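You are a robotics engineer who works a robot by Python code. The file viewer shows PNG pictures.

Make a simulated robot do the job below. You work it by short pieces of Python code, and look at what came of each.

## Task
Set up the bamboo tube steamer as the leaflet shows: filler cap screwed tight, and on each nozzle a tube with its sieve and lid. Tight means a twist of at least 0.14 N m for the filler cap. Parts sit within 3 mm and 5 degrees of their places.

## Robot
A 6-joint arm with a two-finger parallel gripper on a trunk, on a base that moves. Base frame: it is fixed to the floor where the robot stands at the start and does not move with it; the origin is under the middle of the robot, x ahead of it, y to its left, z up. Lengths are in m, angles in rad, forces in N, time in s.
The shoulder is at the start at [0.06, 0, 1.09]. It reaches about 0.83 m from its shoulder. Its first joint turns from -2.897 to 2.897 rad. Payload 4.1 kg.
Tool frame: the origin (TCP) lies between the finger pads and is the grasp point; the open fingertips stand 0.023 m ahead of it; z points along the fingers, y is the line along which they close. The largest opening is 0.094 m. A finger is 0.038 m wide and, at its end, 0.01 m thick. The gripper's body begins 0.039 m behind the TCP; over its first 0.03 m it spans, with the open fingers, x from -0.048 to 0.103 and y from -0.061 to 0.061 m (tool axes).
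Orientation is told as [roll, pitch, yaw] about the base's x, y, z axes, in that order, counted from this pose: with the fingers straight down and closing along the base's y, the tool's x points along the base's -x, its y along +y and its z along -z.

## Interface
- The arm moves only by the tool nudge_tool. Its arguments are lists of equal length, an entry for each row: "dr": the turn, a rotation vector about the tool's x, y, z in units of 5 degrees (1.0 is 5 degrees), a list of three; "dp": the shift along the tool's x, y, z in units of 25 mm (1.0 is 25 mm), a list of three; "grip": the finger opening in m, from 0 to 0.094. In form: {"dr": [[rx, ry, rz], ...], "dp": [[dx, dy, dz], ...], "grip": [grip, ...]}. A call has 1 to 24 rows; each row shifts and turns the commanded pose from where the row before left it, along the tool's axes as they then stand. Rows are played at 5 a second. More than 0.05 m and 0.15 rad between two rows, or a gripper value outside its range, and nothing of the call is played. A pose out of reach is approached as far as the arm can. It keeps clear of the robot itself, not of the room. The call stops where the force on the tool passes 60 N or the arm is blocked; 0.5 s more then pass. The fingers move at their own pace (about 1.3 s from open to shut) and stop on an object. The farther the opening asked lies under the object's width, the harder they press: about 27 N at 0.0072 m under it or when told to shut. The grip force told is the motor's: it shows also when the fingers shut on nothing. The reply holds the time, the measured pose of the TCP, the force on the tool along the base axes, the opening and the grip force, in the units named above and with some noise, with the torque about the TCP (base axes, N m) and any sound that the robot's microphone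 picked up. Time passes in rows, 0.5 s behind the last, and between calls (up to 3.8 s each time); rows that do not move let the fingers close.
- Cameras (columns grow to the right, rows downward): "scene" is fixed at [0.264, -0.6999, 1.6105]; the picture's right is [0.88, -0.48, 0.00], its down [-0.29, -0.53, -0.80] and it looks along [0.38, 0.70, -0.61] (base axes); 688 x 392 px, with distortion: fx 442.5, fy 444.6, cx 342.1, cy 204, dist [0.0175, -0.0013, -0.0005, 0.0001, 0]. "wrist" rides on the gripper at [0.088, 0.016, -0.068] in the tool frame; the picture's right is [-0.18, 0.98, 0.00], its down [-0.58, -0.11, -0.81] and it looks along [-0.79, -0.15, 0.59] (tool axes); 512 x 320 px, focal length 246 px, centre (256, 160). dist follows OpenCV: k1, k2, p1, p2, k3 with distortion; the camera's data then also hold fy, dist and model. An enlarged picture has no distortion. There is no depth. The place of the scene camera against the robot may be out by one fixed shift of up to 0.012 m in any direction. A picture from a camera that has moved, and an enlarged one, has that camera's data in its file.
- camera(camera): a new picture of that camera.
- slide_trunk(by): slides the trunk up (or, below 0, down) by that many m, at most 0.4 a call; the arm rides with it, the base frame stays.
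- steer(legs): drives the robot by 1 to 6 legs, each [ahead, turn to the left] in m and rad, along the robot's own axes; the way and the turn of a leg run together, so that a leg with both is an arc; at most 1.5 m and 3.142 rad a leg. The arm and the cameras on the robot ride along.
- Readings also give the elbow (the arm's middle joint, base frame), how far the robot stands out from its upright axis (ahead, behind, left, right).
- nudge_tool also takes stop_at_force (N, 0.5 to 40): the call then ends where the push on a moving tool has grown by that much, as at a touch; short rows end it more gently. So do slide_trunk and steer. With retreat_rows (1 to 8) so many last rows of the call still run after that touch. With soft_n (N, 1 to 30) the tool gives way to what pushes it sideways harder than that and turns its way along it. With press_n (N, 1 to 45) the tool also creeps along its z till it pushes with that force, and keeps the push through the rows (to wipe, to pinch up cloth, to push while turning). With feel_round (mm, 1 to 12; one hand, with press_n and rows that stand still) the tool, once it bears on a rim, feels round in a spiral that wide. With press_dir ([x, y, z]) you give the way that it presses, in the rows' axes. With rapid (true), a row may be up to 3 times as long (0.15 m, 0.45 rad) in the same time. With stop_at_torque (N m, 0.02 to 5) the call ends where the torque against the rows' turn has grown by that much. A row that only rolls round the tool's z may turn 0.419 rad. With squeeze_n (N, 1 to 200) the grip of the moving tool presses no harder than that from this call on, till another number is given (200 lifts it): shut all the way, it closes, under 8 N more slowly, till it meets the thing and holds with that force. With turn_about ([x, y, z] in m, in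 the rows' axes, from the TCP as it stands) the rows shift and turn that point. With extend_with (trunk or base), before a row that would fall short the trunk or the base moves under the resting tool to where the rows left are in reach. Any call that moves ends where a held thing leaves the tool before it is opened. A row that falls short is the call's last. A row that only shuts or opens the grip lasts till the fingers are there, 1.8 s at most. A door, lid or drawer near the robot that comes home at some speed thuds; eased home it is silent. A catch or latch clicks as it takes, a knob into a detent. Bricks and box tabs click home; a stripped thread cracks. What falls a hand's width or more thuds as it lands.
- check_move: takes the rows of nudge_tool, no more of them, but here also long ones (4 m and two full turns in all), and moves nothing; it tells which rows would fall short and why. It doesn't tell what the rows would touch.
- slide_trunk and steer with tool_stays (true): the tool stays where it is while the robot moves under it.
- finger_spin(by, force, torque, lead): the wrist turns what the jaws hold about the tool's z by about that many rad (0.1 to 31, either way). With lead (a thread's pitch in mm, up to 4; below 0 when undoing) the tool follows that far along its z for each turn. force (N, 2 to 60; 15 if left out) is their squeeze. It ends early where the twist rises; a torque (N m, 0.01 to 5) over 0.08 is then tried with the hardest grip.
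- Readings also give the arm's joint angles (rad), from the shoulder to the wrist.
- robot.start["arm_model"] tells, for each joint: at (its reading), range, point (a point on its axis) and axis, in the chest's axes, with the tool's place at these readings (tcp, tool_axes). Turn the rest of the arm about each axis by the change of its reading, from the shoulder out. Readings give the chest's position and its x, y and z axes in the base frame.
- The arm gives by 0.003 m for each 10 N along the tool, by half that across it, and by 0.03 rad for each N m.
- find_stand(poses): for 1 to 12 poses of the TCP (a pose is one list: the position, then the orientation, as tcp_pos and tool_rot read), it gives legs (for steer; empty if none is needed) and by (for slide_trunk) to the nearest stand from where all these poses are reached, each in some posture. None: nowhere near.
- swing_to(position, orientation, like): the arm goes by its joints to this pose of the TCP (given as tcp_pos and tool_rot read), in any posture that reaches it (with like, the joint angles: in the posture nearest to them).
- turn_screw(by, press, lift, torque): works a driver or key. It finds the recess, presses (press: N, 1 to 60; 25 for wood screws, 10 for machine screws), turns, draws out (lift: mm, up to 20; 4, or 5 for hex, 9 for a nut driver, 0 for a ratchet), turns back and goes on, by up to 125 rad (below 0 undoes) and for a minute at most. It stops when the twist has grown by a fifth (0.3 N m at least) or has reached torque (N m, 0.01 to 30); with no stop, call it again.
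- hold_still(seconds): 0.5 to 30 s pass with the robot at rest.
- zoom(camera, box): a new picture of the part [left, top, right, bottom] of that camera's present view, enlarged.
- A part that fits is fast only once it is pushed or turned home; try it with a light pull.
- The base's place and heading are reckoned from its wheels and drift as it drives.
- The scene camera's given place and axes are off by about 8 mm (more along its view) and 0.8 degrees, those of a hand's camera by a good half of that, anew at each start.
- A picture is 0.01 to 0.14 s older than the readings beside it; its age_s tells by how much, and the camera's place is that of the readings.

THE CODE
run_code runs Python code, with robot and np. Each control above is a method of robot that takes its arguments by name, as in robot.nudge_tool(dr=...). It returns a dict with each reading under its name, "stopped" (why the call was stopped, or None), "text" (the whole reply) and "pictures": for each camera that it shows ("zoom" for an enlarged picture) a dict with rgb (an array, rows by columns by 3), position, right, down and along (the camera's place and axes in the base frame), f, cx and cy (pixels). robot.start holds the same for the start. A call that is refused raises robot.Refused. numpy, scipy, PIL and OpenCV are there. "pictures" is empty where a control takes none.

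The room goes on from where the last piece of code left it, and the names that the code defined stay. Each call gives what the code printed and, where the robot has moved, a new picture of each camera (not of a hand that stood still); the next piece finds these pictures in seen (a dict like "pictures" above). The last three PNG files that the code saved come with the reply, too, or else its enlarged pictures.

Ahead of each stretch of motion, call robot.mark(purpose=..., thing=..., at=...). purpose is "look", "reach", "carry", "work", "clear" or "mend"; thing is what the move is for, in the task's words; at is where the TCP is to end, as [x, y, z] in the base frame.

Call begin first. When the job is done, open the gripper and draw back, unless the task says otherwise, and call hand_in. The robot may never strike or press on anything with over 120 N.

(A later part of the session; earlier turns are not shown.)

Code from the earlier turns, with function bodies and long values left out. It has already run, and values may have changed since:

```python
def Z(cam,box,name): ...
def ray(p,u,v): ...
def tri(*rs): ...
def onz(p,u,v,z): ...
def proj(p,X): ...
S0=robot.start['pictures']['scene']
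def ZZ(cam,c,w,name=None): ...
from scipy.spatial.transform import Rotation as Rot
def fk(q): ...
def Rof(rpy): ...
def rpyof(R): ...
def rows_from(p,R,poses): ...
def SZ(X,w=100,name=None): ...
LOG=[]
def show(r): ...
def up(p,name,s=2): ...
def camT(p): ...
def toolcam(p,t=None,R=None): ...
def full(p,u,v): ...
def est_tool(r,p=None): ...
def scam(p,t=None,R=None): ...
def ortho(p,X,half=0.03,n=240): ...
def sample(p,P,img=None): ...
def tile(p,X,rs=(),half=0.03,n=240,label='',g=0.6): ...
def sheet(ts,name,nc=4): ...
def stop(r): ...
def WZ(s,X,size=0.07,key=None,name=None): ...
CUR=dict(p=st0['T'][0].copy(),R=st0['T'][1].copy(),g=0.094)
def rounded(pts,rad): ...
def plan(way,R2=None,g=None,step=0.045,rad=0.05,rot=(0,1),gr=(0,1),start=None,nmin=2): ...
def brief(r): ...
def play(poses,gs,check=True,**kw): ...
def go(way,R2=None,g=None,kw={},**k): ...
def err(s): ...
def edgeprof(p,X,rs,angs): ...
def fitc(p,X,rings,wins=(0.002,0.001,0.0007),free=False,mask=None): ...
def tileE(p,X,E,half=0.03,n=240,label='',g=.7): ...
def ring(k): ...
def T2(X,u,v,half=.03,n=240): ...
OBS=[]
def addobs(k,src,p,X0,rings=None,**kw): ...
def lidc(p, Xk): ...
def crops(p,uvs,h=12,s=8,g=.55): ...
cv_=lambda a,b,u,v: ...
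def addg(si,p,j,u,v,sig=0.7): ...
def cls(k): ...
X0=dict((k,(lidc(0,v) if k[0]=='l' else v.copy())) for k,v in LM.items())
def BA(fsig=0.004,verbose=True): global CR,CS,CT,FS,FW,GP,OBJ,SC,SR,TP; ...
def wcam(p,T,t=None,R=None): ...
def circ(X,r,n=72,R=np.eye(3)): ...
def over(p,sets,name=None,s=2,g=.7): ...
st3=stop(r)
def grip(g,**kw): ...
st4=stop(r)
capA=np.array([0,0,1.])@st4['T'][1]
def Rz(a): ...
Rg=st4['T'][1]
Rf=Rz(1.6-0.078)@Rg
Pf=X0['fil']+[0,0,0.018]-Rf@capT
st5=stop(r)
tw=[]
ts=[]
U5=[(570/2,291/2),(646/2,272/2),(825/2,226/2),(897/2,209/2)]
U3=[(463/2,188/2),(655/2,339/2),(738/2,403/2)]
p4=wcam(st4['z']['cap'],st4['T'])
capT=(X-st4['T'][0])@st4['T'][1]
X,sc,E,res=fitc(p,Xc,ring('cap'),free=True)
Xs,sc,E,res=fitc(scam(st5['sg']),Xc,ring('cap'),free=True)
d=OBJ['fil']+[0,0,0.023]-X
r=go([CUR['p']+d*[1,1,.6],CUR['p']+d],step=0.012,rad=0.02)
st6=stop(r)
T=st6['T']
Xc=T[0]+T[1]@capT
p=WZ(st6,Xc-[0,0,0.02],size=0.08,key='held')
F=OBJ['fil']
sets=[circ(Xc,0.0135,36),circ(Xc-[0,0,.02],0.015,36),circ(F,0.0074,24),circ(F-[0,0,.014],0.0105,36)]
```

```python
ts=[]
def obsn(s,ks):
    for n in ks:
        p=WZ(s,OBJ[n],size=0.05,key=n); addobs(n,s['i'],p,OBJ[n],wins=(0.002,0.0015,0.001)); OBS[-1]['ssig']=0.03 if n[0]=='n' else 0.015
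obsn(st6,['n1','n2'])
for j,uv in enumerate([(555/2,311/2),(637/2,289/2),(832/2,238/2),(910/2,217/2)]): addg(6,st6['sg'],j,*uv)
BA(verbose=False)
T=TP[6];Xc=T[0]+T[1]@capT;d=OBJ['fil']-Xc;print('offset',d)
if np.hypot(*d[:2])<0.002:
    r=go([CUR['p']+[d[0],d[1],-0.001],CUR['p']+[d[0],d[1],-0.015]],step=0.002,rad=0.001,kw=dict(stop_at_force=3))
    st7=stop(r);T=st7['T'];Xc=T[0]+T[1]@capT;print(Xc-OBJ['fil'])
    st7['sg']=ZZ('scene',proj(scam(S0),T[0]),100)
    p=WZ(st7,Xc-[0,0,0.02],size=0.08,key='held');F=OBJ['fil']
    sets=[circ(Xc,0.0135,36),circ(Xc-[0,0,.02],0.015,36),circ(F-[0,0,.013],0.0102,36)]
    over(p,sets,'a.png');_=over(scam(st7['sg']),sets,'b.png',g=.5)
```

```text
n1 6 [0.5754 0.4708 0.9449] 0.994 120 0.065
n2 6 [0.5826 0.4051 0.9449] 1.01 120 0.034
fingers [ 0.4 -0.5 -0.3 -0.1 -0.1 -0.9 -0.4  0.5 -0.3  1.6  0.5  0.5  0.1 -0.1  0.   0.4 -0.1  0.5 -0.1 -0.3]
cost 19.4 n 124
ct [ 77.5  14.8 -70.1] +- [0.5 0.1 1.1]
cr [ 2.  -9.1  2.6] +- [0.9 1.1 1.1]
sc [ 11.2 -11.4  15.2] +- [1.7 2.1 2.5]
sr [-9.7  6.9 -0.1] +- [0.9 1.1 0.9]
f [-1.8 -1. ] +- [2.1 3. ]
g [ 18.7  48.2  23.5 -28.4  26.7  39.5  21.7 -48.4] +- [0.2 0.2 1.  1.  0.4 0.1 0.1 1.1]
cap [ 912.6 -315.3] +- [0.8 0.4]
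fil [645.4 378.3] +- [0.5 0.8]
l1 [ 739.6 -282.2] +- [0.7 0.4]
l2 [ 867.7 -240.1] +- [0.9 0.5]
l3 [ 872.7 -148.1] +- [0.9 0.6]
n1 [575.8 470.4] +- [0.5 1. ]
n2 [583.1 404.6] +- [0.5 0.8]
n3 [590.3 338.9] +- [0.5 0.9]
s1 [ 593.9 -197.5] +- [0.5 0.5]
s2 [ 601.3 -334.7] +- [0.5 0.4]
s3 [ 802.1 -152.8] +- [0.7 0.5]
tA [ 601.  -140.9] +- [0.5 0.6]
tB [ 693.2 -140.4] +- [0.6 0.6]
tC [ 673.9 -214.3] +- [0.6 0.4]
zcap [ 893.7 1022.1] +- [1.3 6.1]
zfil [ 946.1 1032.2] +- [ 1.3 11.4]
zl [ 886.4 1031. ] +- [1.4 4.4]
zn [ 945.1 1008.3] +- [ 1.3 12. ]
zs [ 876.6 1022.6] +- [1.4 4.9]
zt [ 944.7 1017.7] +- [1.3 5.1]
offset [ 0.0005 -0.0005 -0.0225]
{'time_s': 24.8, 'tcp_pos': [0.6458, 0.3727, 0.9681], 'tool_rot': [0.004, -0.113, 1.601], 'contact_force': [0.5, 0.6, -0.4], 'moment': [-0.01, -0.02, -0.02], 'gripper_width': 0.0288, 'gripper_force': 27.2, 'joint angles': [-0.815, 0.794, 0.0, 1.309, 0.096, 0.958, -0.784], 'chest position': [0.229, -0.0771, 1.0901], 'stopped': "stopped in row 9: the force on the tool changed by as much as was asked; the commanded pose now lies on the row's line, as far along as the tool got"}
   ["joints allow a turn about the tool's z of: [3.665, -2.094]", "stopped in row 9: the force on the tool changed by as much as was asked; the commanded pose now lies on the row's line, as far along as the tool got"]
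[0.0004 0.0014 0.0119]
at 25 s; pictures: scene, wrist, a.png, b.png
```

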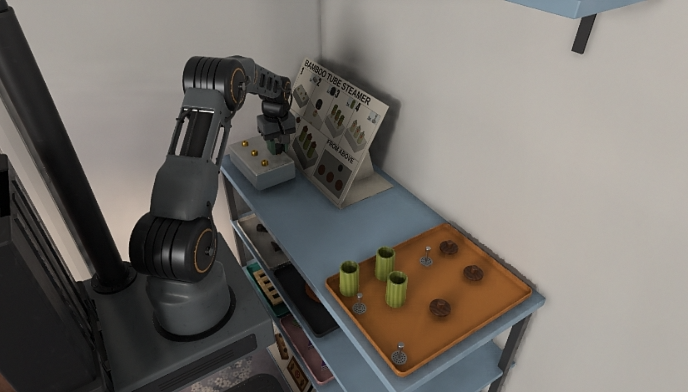

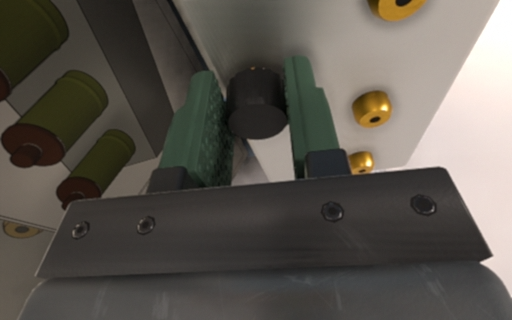

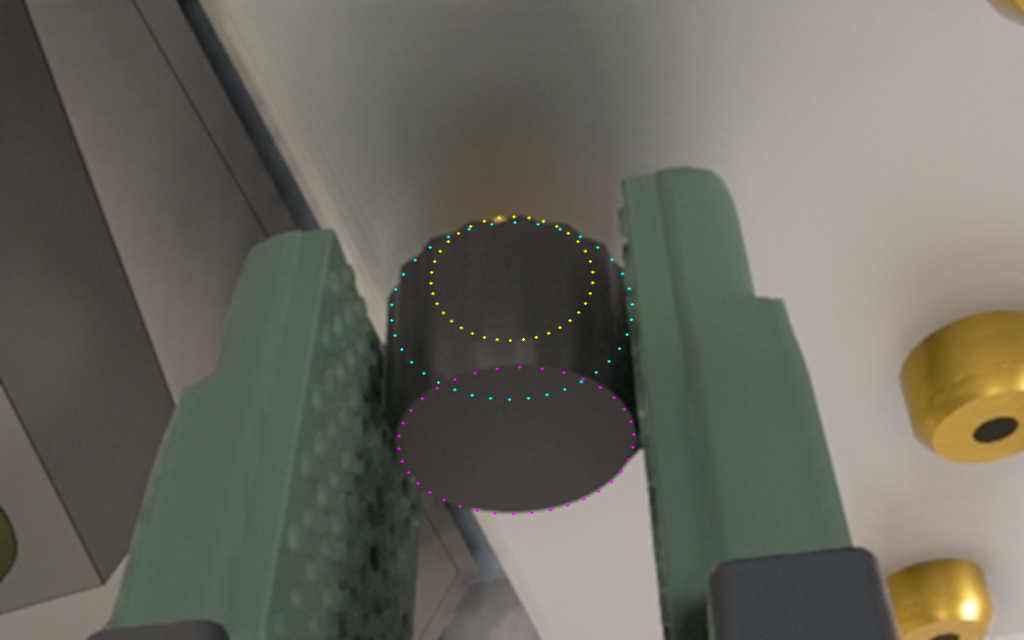

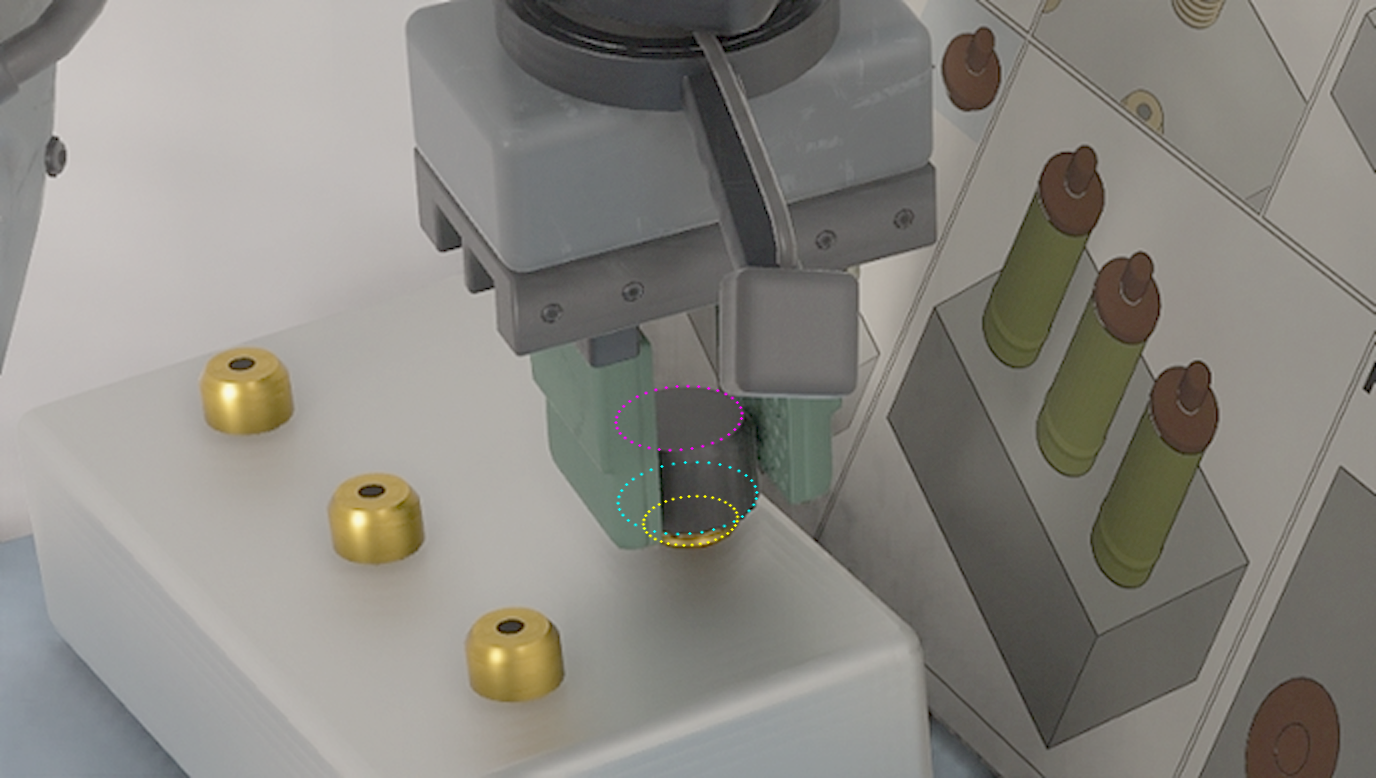

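```python
CUR['R']=LOG[-1][0][1];CUR['p']=np.r_[LOG[-1][0][0][:2],st7['T'][0][2]]
def play(poses,gs,check=True,**kw):
    r=None
    for i in range(0,len(poses),24):
        ps,g_=poses[i:i+24],gs[i:i+24]
        dr,dp=rows_from(CUR['p'],CUR['R'],ps)
        if check:
            t=robot.check_move(dr=dr,dp=dp,grip=g_)['text']
            if 'every row is in reach' not in t: raise RuntimeError(t)
        r=robot.nudge_tool(dr=dr,dp=dp,grip=g_,**kw); LOG.append((ps[-1],r)); brief(r)
        turned=np.abs(np.array(dr)).sum()>0.3
        CUR.update(p=np.array(ps[-1][0]).copy(),R=ps[-1][1],g=g_[-1])
        if r['stopped'] or any(k in kw for k in('press_n','soft_n')):
            T=est_tool(r,robot.camera(camera='wrist')['pictures']['wrist'])
            CUR['p'][2]=T[0][2]
            if np.linalg.norm(CUR['p']-T[0])>0.003 or 'soft_n' in kw or 'feel_round' in kw: CUR['p']=T[0].copy()
            if (r['stopped'] and turned) or 'soft_n' in kw: CUR['R']=T[1]
            if r['stopped']: break
    return r
ax=CUR['p']+CUR['R']@capT; up_=CUR['R']@capA
angs=np.cumsum([0.07]+[0.145]*22+[0.07])
poses=[(ax+Rot.from_rotvec(-a*up_).apply(CUR['p']-ax),Rot.from_rotvec(-a*up_).as_matrix()@CUR['R']) for a in angs]
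robot.mark(purpose='work',thing='filler cap',at=poses[-1][0].tolist())
r=play(poses,[0.018]*24,press_n=4,press_dir=(-capA).tolist(),stop_at_torque=0.2)
st8=stop(r);T=st8['T'];Xc=T[0]+T[1]@capT;print(Xc-OBJ['fil'],T[1]@capA);err(st8)
st8['sg']=ZZ('scene',proj(scam(S0),T[0]),100)
p=WZ(st8,Xc-[0,0,0.02],size=0.08,key='held');F=OBJ['fil']
sets=[circ(Xc,0.0135,36),circ(Xc-[0,0,.02],0.015,36),circ(F-[0,0,.013],0.0102,36),np.vstack([circ(OBJ[n],0.003,12) for n in('n1','n2','n3')])]
over(p,sets,'a.png');_=over(scam(st8['sg']),sets,'b.png',g=.5)
```

```text
{'time_s': 30.0, 'tcp_pos': [0.6462, 0.3835, 0.9674], 'tool_rot': [0.004, -0.124, -1.731], 'contact_force': [-0.2, -5.7, 2.5], 'moment': [-0.16, 0.12, 0.05], 'gripper_width': 0.0286, 'gripper_force': 27.2, 'joint angles': [-0.867, 0.955, 0.0, 1.019, -0.063, 1.276, 2.679], 'chest position': [0.2289, -0.0777, 1.0901], 'stopped': None}
   ["joints allow a turn about the tool's z of: [0.349, -5.585]"]
[ 0.0004 -0.0018  0.0111] [0.0032 0.0082 1.    ]
meas [0.6471 0.3832 0.968 ] [ 0.0037 -0.1242 -1.7318] meas-cmd mm [-0.5245 -0.5909  0.    ] rot [-0.0082  0.0032 -0.002 ]
at 30 s; pictures: scene, wrist, a.png, b.png
```

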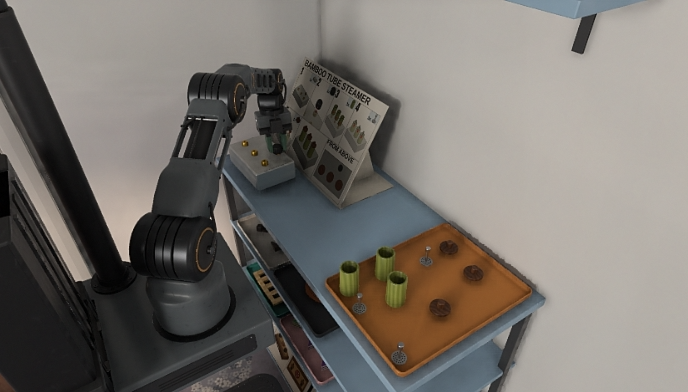

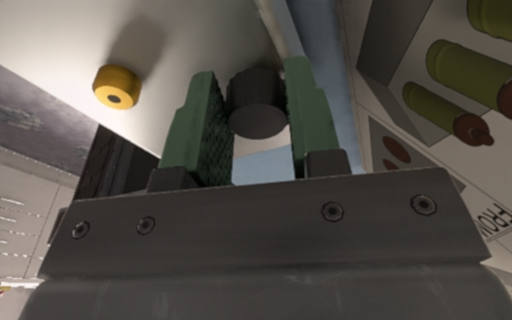

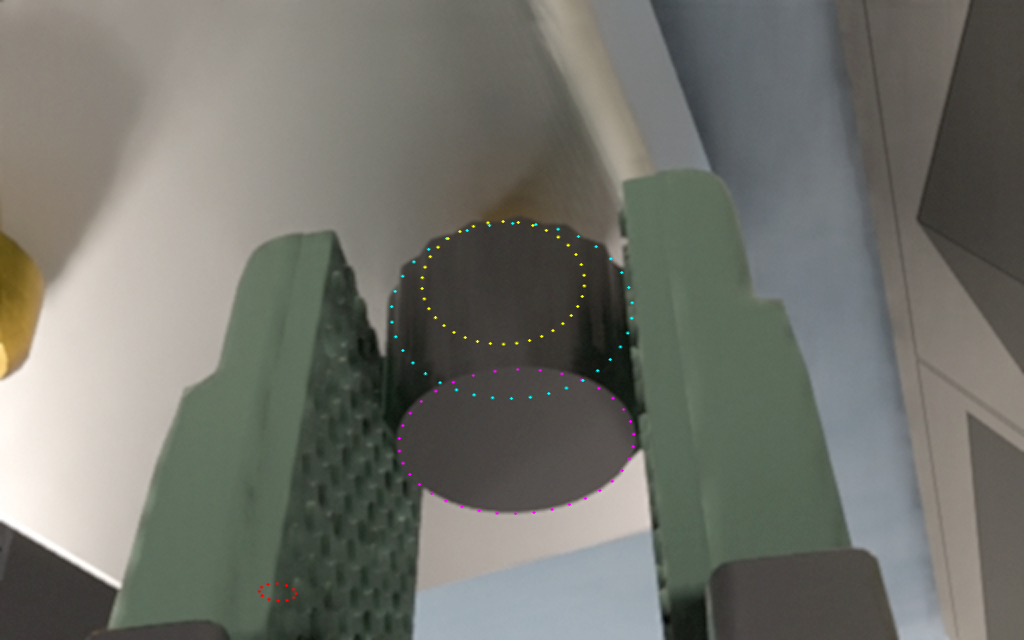

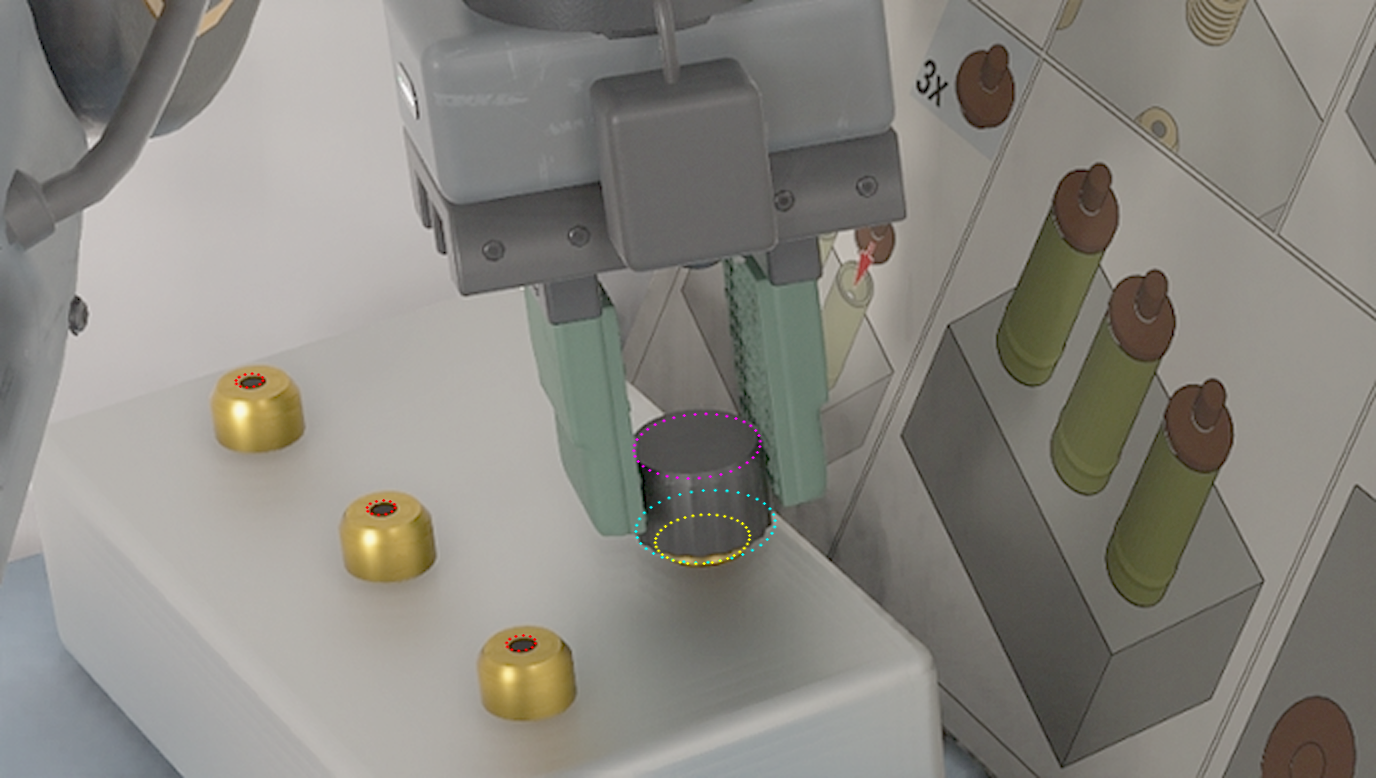

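```python
ts=[];obsn(st8,['n3']);OBS[-1]['sig']=0.0003
BA(verbose=False)
T=TP[8];off=T[0]-CUR['p'];print(off)
Pt=np.r_[OBJ['fil'][:2]+[0.0006,-0.0003],0.9645]
robot.mark(purpose='work',thing='filler cap',at=Pt.tolist())
y0=rpyof(CUR['R'])[2]
poses=[(CUR['p'],CUR['R']),((CUR['p']+Pt)/2,Rof([0,-0.057,y0+0.06])),(Pt,Rof([0,0,y0+0.19]))]
y=y0+0.19
for a in [0.3]+[0.41]*6+[0.26,0.12]:
    y+=a;poses.append((Pt,Rof([0,0,y])))
r=play(poses,[0.040]*len(poses))
st9=stop(r);err(st9);obsn(st9,['n1','n2'])
Xc=np.r_[OBJ['fil'][:2],0.9575]
p=WZ(st9,Xc,size=0.08,key='held');X,sc,E,res=fitc(p,Xc,ring('cap'),free=True);print(X,sc,(X-st9['T'][0])@st9['T'][1])
st9['sg']=ZZ('scene',proj(scam(S0),T[0]),100)
sets=[circ(Xc,0.0135,36),circ(Xc-[0,0,.02],0.015,36),np.vstack([circ(OBJ[n],0.003,12) for n in('n1','n2','n3')])]
over(p,sets,'a.png');_=over(scam(st9['sg']),sets,'b.png',g=.5)
```

```text
n3 8 [0.5911 0.3372 0.9451] 0.908 119 0.209
fingers [ 0.6 -0.5 -0.1  0.   0.3 -0.9 -0.2  0.4 -0.3  1.6  0.8  0.5  0.   0.  -0.   0.5 -0.2  0.4 -0.2 -0.4]
n3 8 [-0.5  0.   3.3]
cost 24.7 n 127
ct [ 77.8  14.8 -70.7] +- [0.4 0.1 1.1]
cr [ 1.8 -9.1  2.6] +- [0.8 1.1 1.1]
sc [ 10.5 -11.4  15.7] +- [1.6 2.1 2.5]
sr [-9.7  6.7 -0.8] +- [0.9 1.1 0.9]
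f [-1.1  0.1] +- [2.  2.9]
g [ 18.7  48.4  23.3 -28.7  27.   39.5  21.7 -48.9] +- [0.2 0.2 1.  1.  0.4 0.1 0.1 1. ]
cap [ 912.2 -315.3] +- [0.7 0.4]
fil [645.6 377.7] +- [0.4 0.7]
l1 [ 739.3 -282.2] +- [0.7 0.4]
l2 [ 867.4 -240.2] +- [0.9 0.5]
l3 [ 872.4 -148.2] +- [0.9 0.6]
n1 [576.1 469.5] +- [0.5 0.7]
n2 [583.4 403.8] +- [0.4 0.6]
n3 [590.6 338.1] +- [0.4 0.6]
s1 [ 593.7 -197.5] +- [0.5 0.5]
s2 [ 601.1 -334.6] +- [0.5 0.4]
s3 [ 801.9 -152.9] +- [0.7 0.5]
tA [ 600.9 -141. ] +- [0.5 0.6]
tB [ 693.  -140.5] +- [0.6 0.6]
tC [ 673.7 -214.3] +- [0.6 0.4]
zcap [ 894.3 1021.1] +- [1.2 6.1]
zfil [ 946.7 1030.5] +- [ 1.2 11.3]
zl [ 887. 1030.] +- [1.3 4.4]
zn [945.8 997.5] +- [ 1.1 11.8]
zs [ 877.3 1021.6] +- [1.3 4.8]
zt [ 945.3 1016.8] +- [1.3 5.1]
[-0.001  -0.0002  0.0001]
{'time_s': 33.7, 'tcp_pos': [0.644, 0.3788, 0.9618], 'tool_rot': [0.004, 0.001, 1.606], 'contact_force': [-0.7, 0.4, 0.4], 'moment': [0.03, -0.01, 0.03], 'gripper_width': 0.0395, 'gripper_force': 0.1, 'joint angles': [-0.845, 0.871, 0.0, 1.185, 0.002, 1.089, -0.703], 'chest position': [0.229, -0.077, 1.0901], 'stopped': None}
   ["joints allow a turn about the tool's z of: [3.665, -2.269]"]
meas [0.6453 0.3791 0.962 ] [ 0.0039 -0.      1.605 ] meas-cmd mm [-0.976   1.7225 -2.4842] rot [-0.0001  0.0039  0.005 ]
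n1 9 [0.5751 0.4706 0.9458] 1.152 44 0.112
n2 9 [0.5833 0.4031 0.9458] 0.999 120 0.038
[0.645  0.378  0.9575] 1.0162487739543276 [0.0011 0.0003 0.0045]
at 34 s; pictures: scene, wrist, a.png, b.png
```

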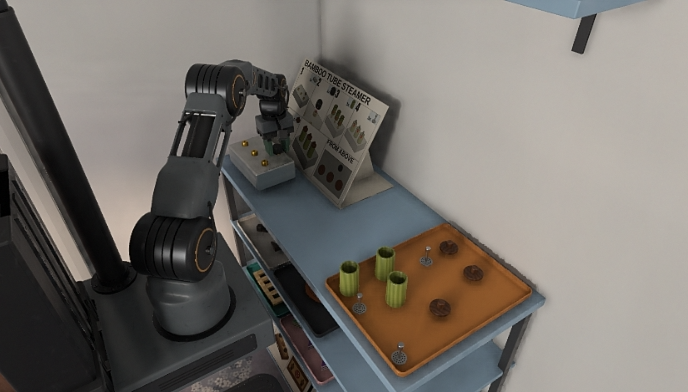

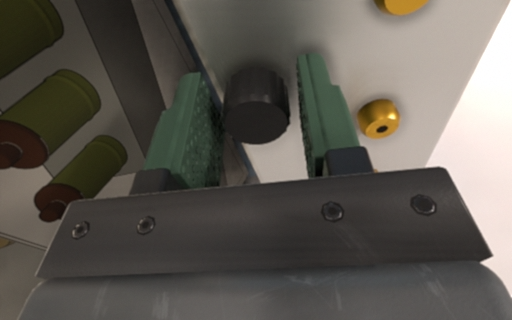

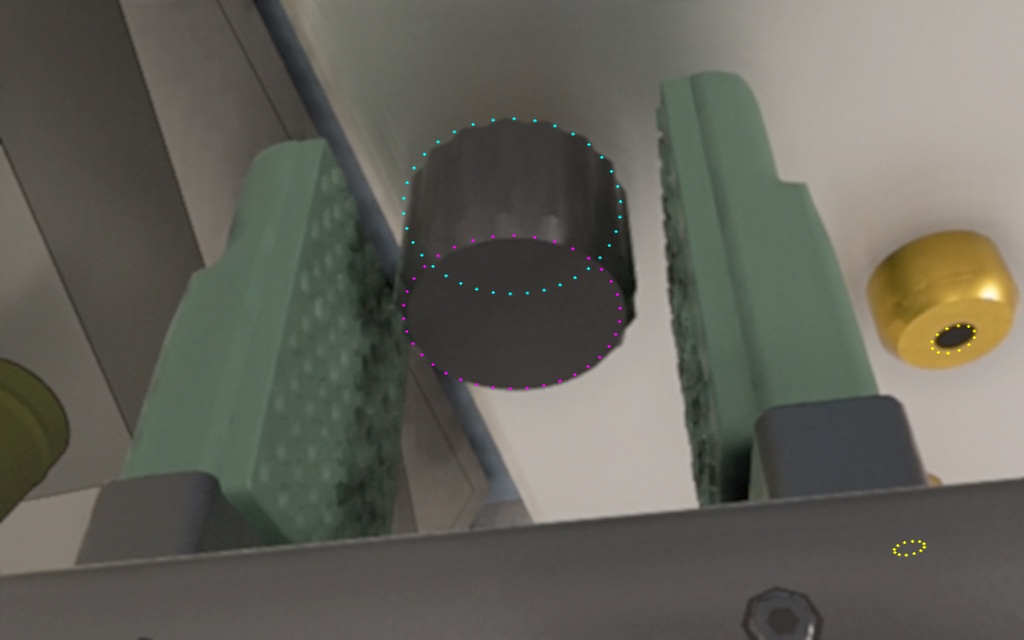

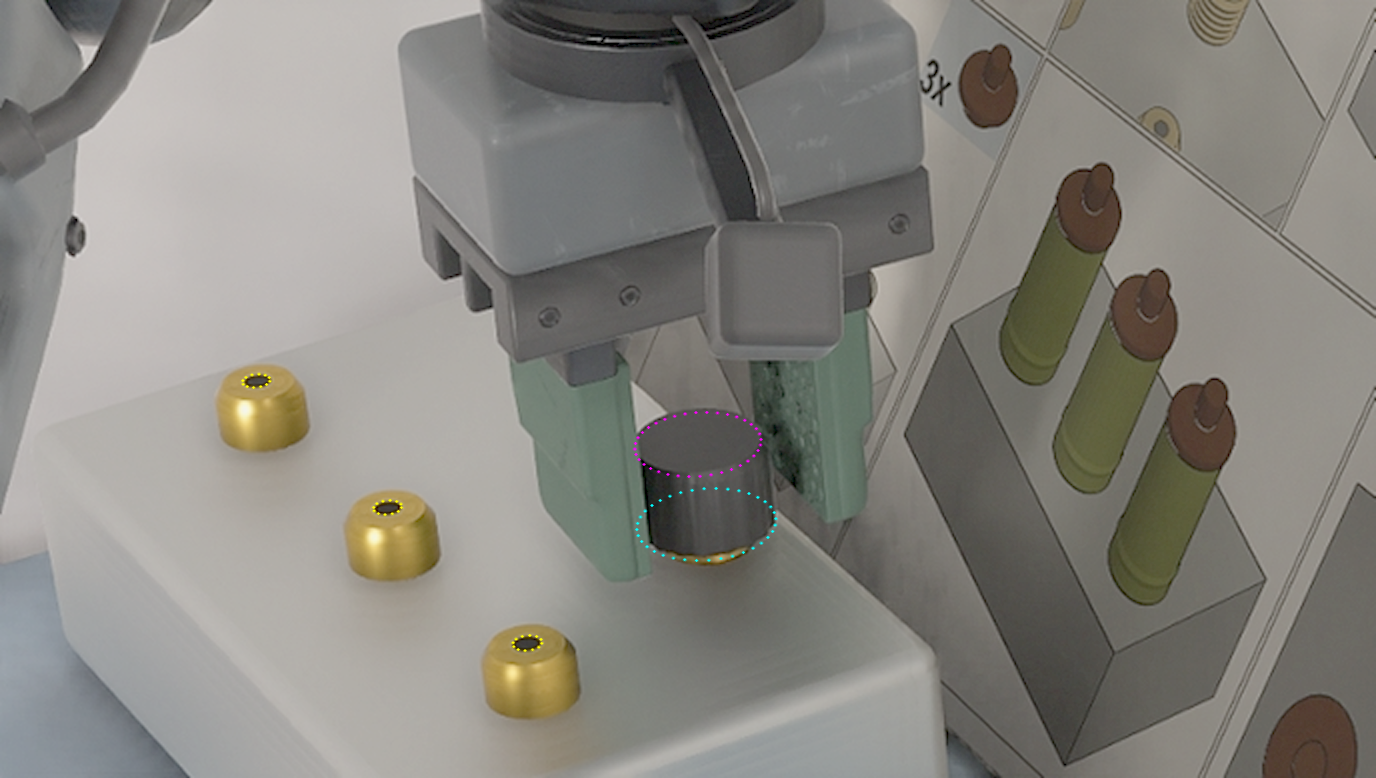

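```python
OBS[:]=[o for o in OBS if (o['k'],o['src']) not in (('n1',9),)]
for o in OBS:
    if (o['k'],o['src'])==('n3',8): o['sig']=0.0006;o['ssig']=0.2
CUR['p']=CUR['p']+[-0.0006,0.001,-0.002]
P=CUR['p']+[-0.0001,-0.0008,0.0003]
r=play([(P,CUR['R']),(P,CUR['R'])],[0.034,0.0],squeeze_n=16)
y=rpyof(CUR['R'])[2]
poses=[(P,Rof([0,0,y-a])) for a in np.cumsum([0.07]+[0.125]*23)]
r=play(poses,[0.0]*24,press_n=3,stop_at_torque=0.15)
st10=stop(r);err(st10)
Xc=np.r_[OBJ['fil'][:2],0.9565]
p=WZ(st10,Xc,size=0.08,key='held')
st10['sg']=ZZ('scene',proj(scam(S0),T[0]),100)
sets=[circ(Xc,0.0135,36),circ(Xc-[0,0,.02],0.015,36),np.vstack([circ(OBJ[n],0.003,12) for n in('n1','n2','n3')])]
over(p,sets,'a.png');_=over(scam(st10['sg']),sets,'b.png',g=.5)
```

```text
{'time_s': 34.8, 'tcp_pos': [0.6449, 0.3781, 0.9608], 'tool_rot': [0.005, 0.002, 1.6], 'contact_force': [-0.7, -0.5, -0.4], 'moment': [-0.01, 0.04, -0.06], 'gripper_width': 0.029, 'gripper_force': 14.8, 'joint angles': [-0.845, 0.869, 0.0, 1.19, 0.0, 1.087, -0.7], 'chest position': [0.229, -0.0771, 1.0901], 'stopped': None}
   ["joints allow a turn about the tool's z of: [3.665, -2.269]"]
{'time_s': 40.0, 'tcp_pos': [0.6448, 0.3779, 0.961], 'tool_rot': [-0.002, 0.003, -1.345], 'contact_force': [-2.2, 0.6, 3.1], 'moment': [-0.04, 0.04, 0.03], 'gripper_width': 0.0289, 'gripper_force': 14.4, 'joint angles': [-0.843, 0.869, 0.0, 1.19, 0.003, 1.082, 2.243], 'chest position': [0.2282, -0.0772, 1.091], 'stopped': None}
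   ["joints allow a turn about the tool's z of: [0.698, -5.236]"]
meas [0.6457 0.3776 0.9614] [-0.0016  0.0012 -1.3451] meas-cmd mm [0.1808 0.0454 0.    ] rot [ 0.0008  0.0018 -0.0001]
at 40 s; pictures: scene, wrist, a.png, b.png
```

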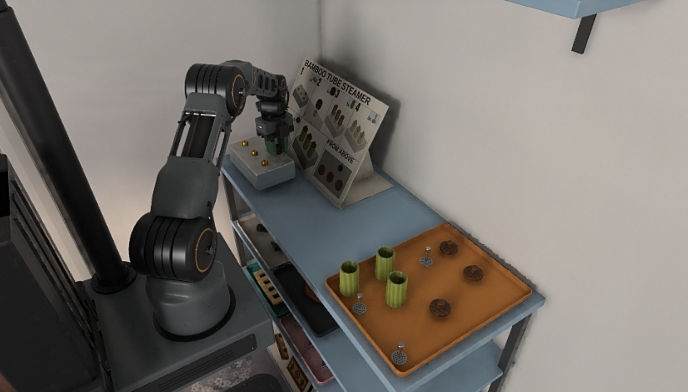

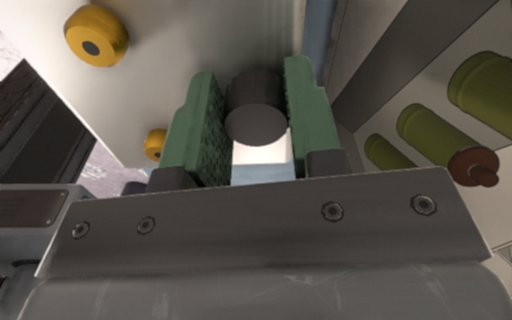

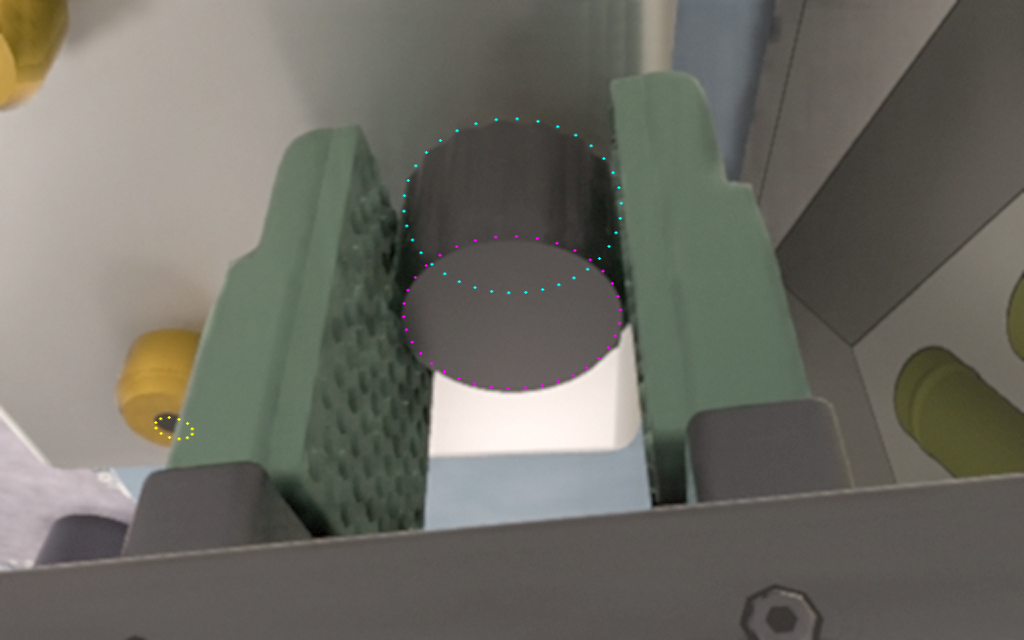

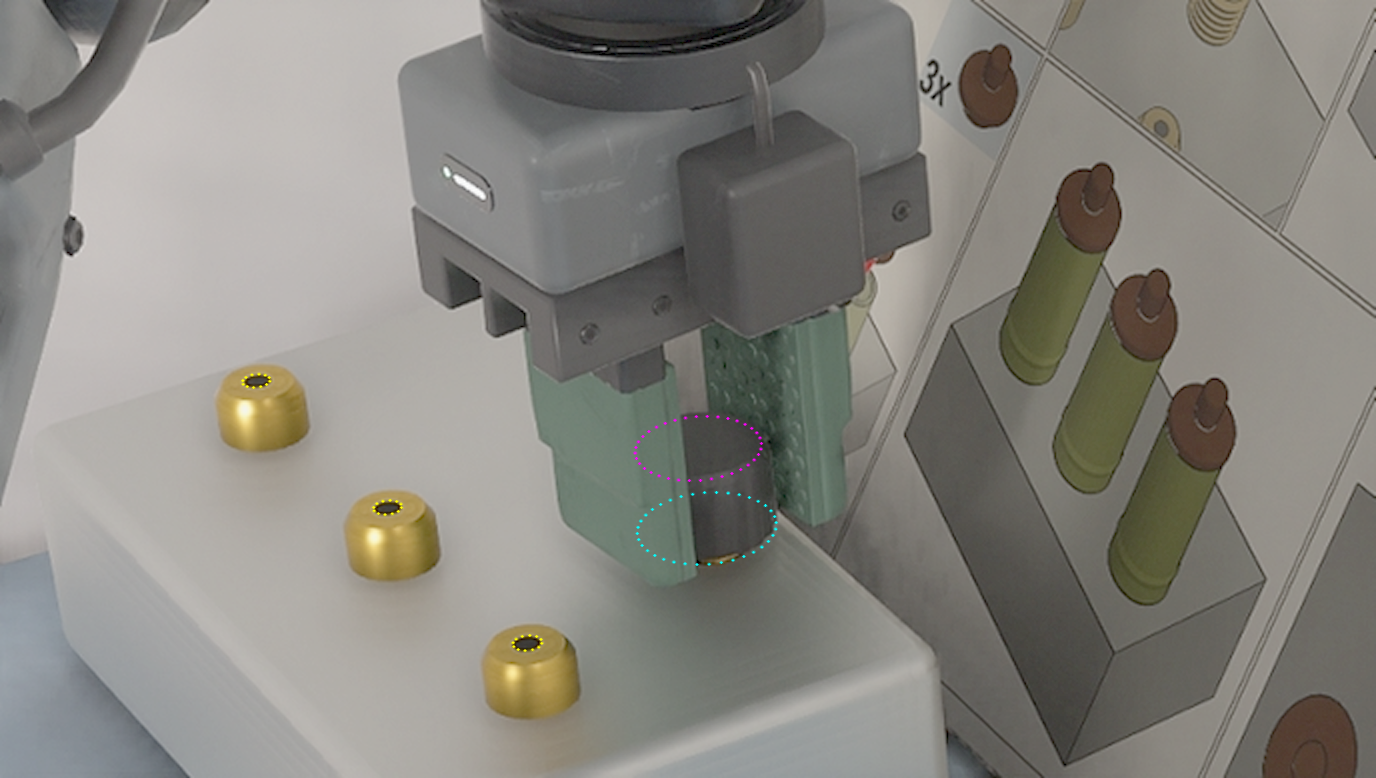

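```python
ts=[];obsn(st10,['n2'])
def stroke(ytop=1.85):
    P=CUR['p'].copy();y=rpyof(CUR['R'])[2]
    robot.mark(purpose='work',thing='filler cap',at=P.tolist())
    tot=ytop-y;n=int(np.ceil(tot/0.41+1.1));w=np.ones(n);w[0]=.5;w[-1]=.4
    poses=[(P,CUR['R'])]+[(P,Rof([0,0,y+a])) for a in np.cumsum(w)/w.sum()*tot]; poses.append(poses[-1])
    r=play(poses,[0.039]*(len(poses)-1)+[0.0])
    poses=[(P,Rof([0,0,ytop-a])) for a in np.cumsum([0.08]+[0.15]*23)]
    return play(poses,[0.0]*24,press_n=3,stop_at_torque=0.15)
def capview(r,z):
    s=stop(r);err(s)
    Xc=np.r_[OBJ['fil'][:2],z]
    p=WZ(s,Xc,size=0.08,key='held')
    s['sg']=ZZ('scene',proj(scam(S0),T[0]),100)
    sets=[circ(Xc,0.0135,36),circ(Xc-[0,0,.02],0.015,36),np.vstack([circ(OBJ[n],0.003,12) for n in('n1','n2','n3')])]
    over(scam(s['sg']),sets,'b.png',g=.5); return s
r=stroke(); st11=capview(r,0.956)
```

```text
n2 10 [0.5837 0.4048 0.9458] 1.031 120 0.03
{'time_s': 44.0, 'tcp_pos': [0.6444, 0.3792, 0.9583], 'tool_rot': [0.0, 0.001, 1.849], 'contact_force': [-1.9, 0.9, -0.3], 'moment': [0.01, 0.0, -0.01], 'gripper_width': 0.0293, 'gripper_force': 15.2, 'joint angles': [-0.845, 0.871, 0.0, 1.196, 0.002, 1.075, -0.948], 'chest position': [0.2283, -0.0772, 1.091], 'stopped': None}
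   ["joints allow a turn about the tool's z of: [3.84, -1.92]"]
{'time_s': 49.1, 'tcp_pos': [0.6457, 0.377, 0.957], 'tool_rot': [-0.005, 0.0, -1.673], 'contact_force': [-2.1, 0.6, 2.0], 'moment': [-0.01, 0.09, 0.01], 'gripper_width': 0.0293, 'gripper_force': 15.6, 'joint angles': [-0.843, 0.873, 0.0, 1.194, 0.005, 1.075, 2.571], 'chest position': [0.2283, -0.0772, 1.091], 'stopped': None}
   ["joints allow a turn about the tool's z of: [0.349, -5.585]"]
meas [0.6461 0.3771 0.958 ] [-0.0051 -0.0007 -1.6732] meas-cmd mm [ 0.5241 -0.4761  0.    ] rot [-0.0001  0.0051  0.0068]
at 49 s; pictures: scene, wrist, b.png
```

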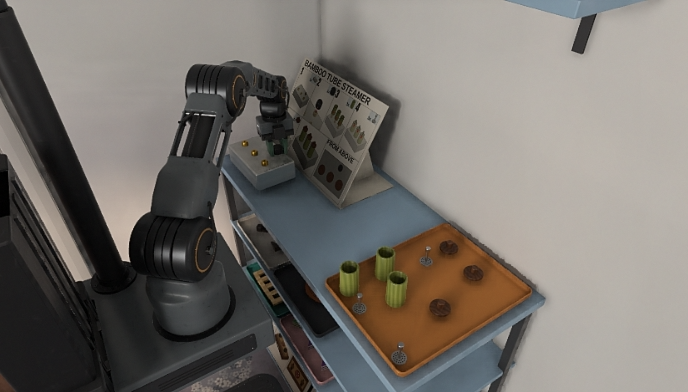

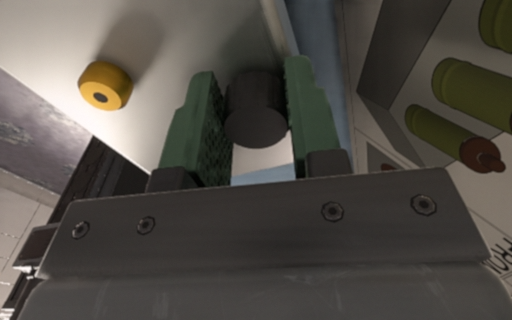

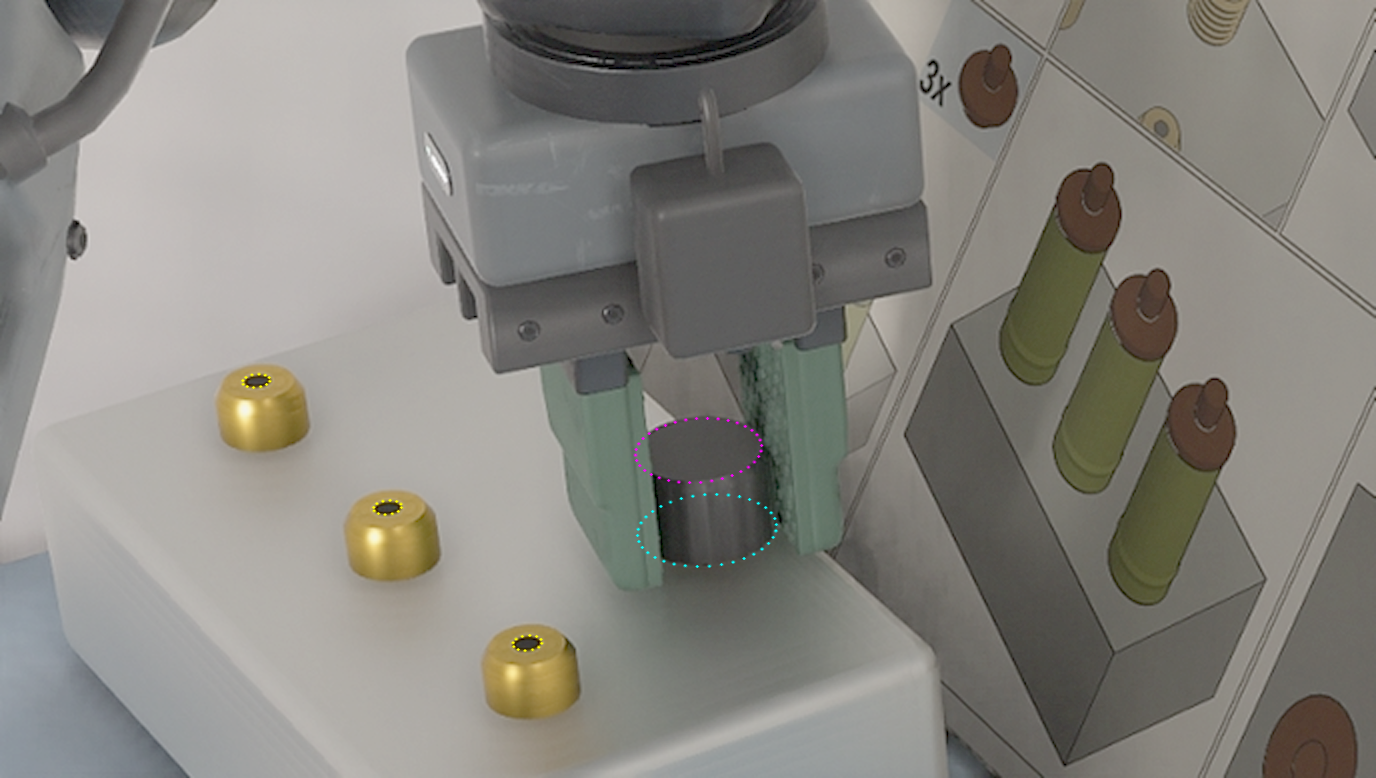

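```python
ts=[];obsn(st11,['n3'])
def stroke(ytop=1.85,lift=0.002):
    P=CUR['p']+[0,0,lift];y=rpyof(CUR['R'])[2]
    robot.mark(purpose='work',thing='filler cap',at=P.tolist())
    tot=ytop-y;n=int(np.ceil(tot/0.41+1.1));w=np.ones(n);w[0]=.5;w[-1]=.4
    poses=[(CUR['p'],CUR['R']),(P,Rof([0,0,y+0.1]))]+[(P,Rof([0,0,y+0.1+a])) for a in np.cumsum(w)/w.sum()*(tot-0.1)]; poses.append(poses[-1])
    r=play(poses,[0.039]*(len(poses)-1)+[0.0])
    poses=[(P,Rof([0,0,ytop-a])) for a in np.cumsum([0.08]+[0.14]*23)]
    return play(poses,[0.0]*24,press_n=3,stop_at_torque=0.15)
r=stroke(lift=0.006); st12=capview(r,0.955)
```

```text
n3 11 [0.5909 0.3376 0.9458] 1.571 119 0.282
{'time_s': 53.4, 'tcp_pos': [0.6449, 0.3783, 0.9625], 'tool_rot': [0.0, 0.002, 1.853], 'contact_force': [-2.5, 0.4, -0.7], 'moment': [0.03, 0.05, 0.03], 'gripper_width': 0.0293, 'gripper_force': 15.4, 'joint angles': [-0.845, 0.869, 0.0, 1.187, -0.002, 1.089, -0.948], 'chest position': [0.2284, -0.0772, 1.091], 'stopped': None}
   ["joints allow a turn about the tool's z of: [3.84, -1.92]"]
{'time_s': 58.5, 'tcp_pos': [0.645, 0.378, 0.9612], 'tool_rot': [-0.001, 0.004, -1.451], 'contact_force': [0.8, -0.5, 3.0], 'moment': [-0.02, 0.03, 0.06], 'gripper_width': 0.0293, 'gripper_force': 14.6, 'joint angles': [-0.843, 0.867, 0.0, 1.196, 0.003, 1.079, 2.349], 'chest position': [0.2285, -0.0773, 1.091], 'stopped': None}
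   ["joints allow a turn about the tool's z of: [0.524, -5.236]"]
meas [0.6464 0.3767 0.9617] [-0.001   0.0025 -1.4516] meas-cmd mm [ 0.8962 -0.8565  0.    ] rot [ 0.0024  0.0013 -0.0016]
at 59 s; pictures: scene, wrist, b.png
```

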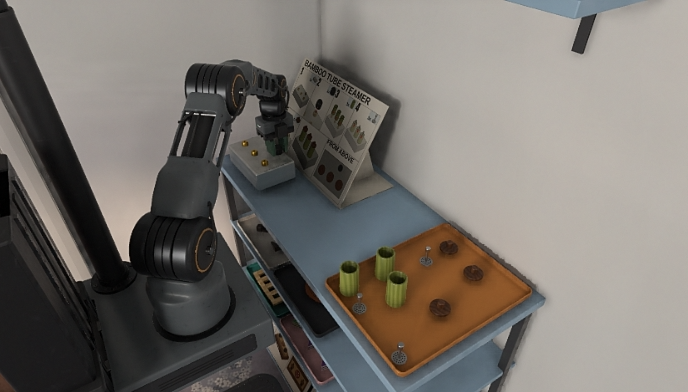

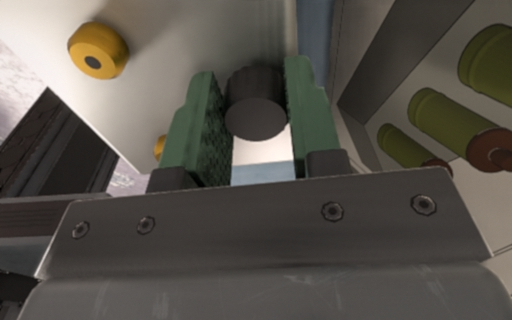

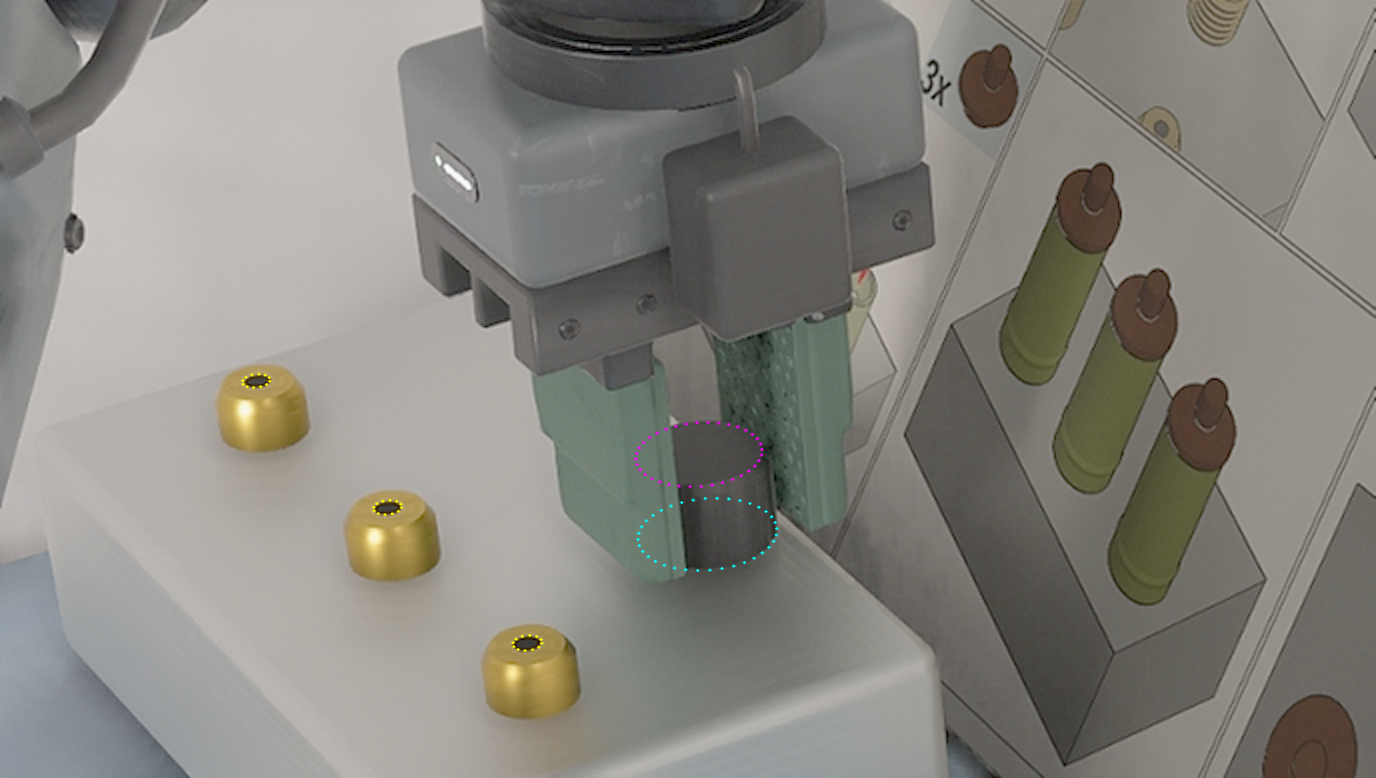

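```python
OBS[:]=[o for o in OBS if (o['k'],o['src'])!=('n3',11)]
ts=[];obsn(st12,['n2'])
P=CUR['p'].copy();y=rpyof(CUR['R'])[2]
r=play([(P,Rof([0,0,y-0.1*(i+1)])) for i in range(5)],[0.0]*5,press_n=3,stop_at_torque=0.15)
st13=capview(r,0.955)
```

```text
n2 12 [0.5847 0.4046 0.9458] 1.026 120 0.029
{'time_s': 60.0, 'tcp_pos': [0.6449, 0.378, 0.961], 'tool_rot': [-0.003, -0.003, -1.952], 'contact_force': [0.6, 0.9, 3.1], 'moment': [0.02, 0.02, 0.01], 'gripper_width': 0.0293, 'gripper_force': 14.8, 'joint angles': [-0.843, 0.869, 0.0, 1.19, 0.003, 1.084, 2.852], 'chest position': [0.2285, -0.0773, 1.091], 'stopped': None}
   ["joints allow a turn about the tool's z of: [0.175, -5.76]"]
meas [0.6458 0.377  0.9612] [-0.0028 -0.0038 -1.9528] meas-cmd mm [ 0.2711 -0.5342  0.    ] rot [-0.0024  0.004  -0.0028]
at 60 s; pictures: scene, wrist, b.png
```

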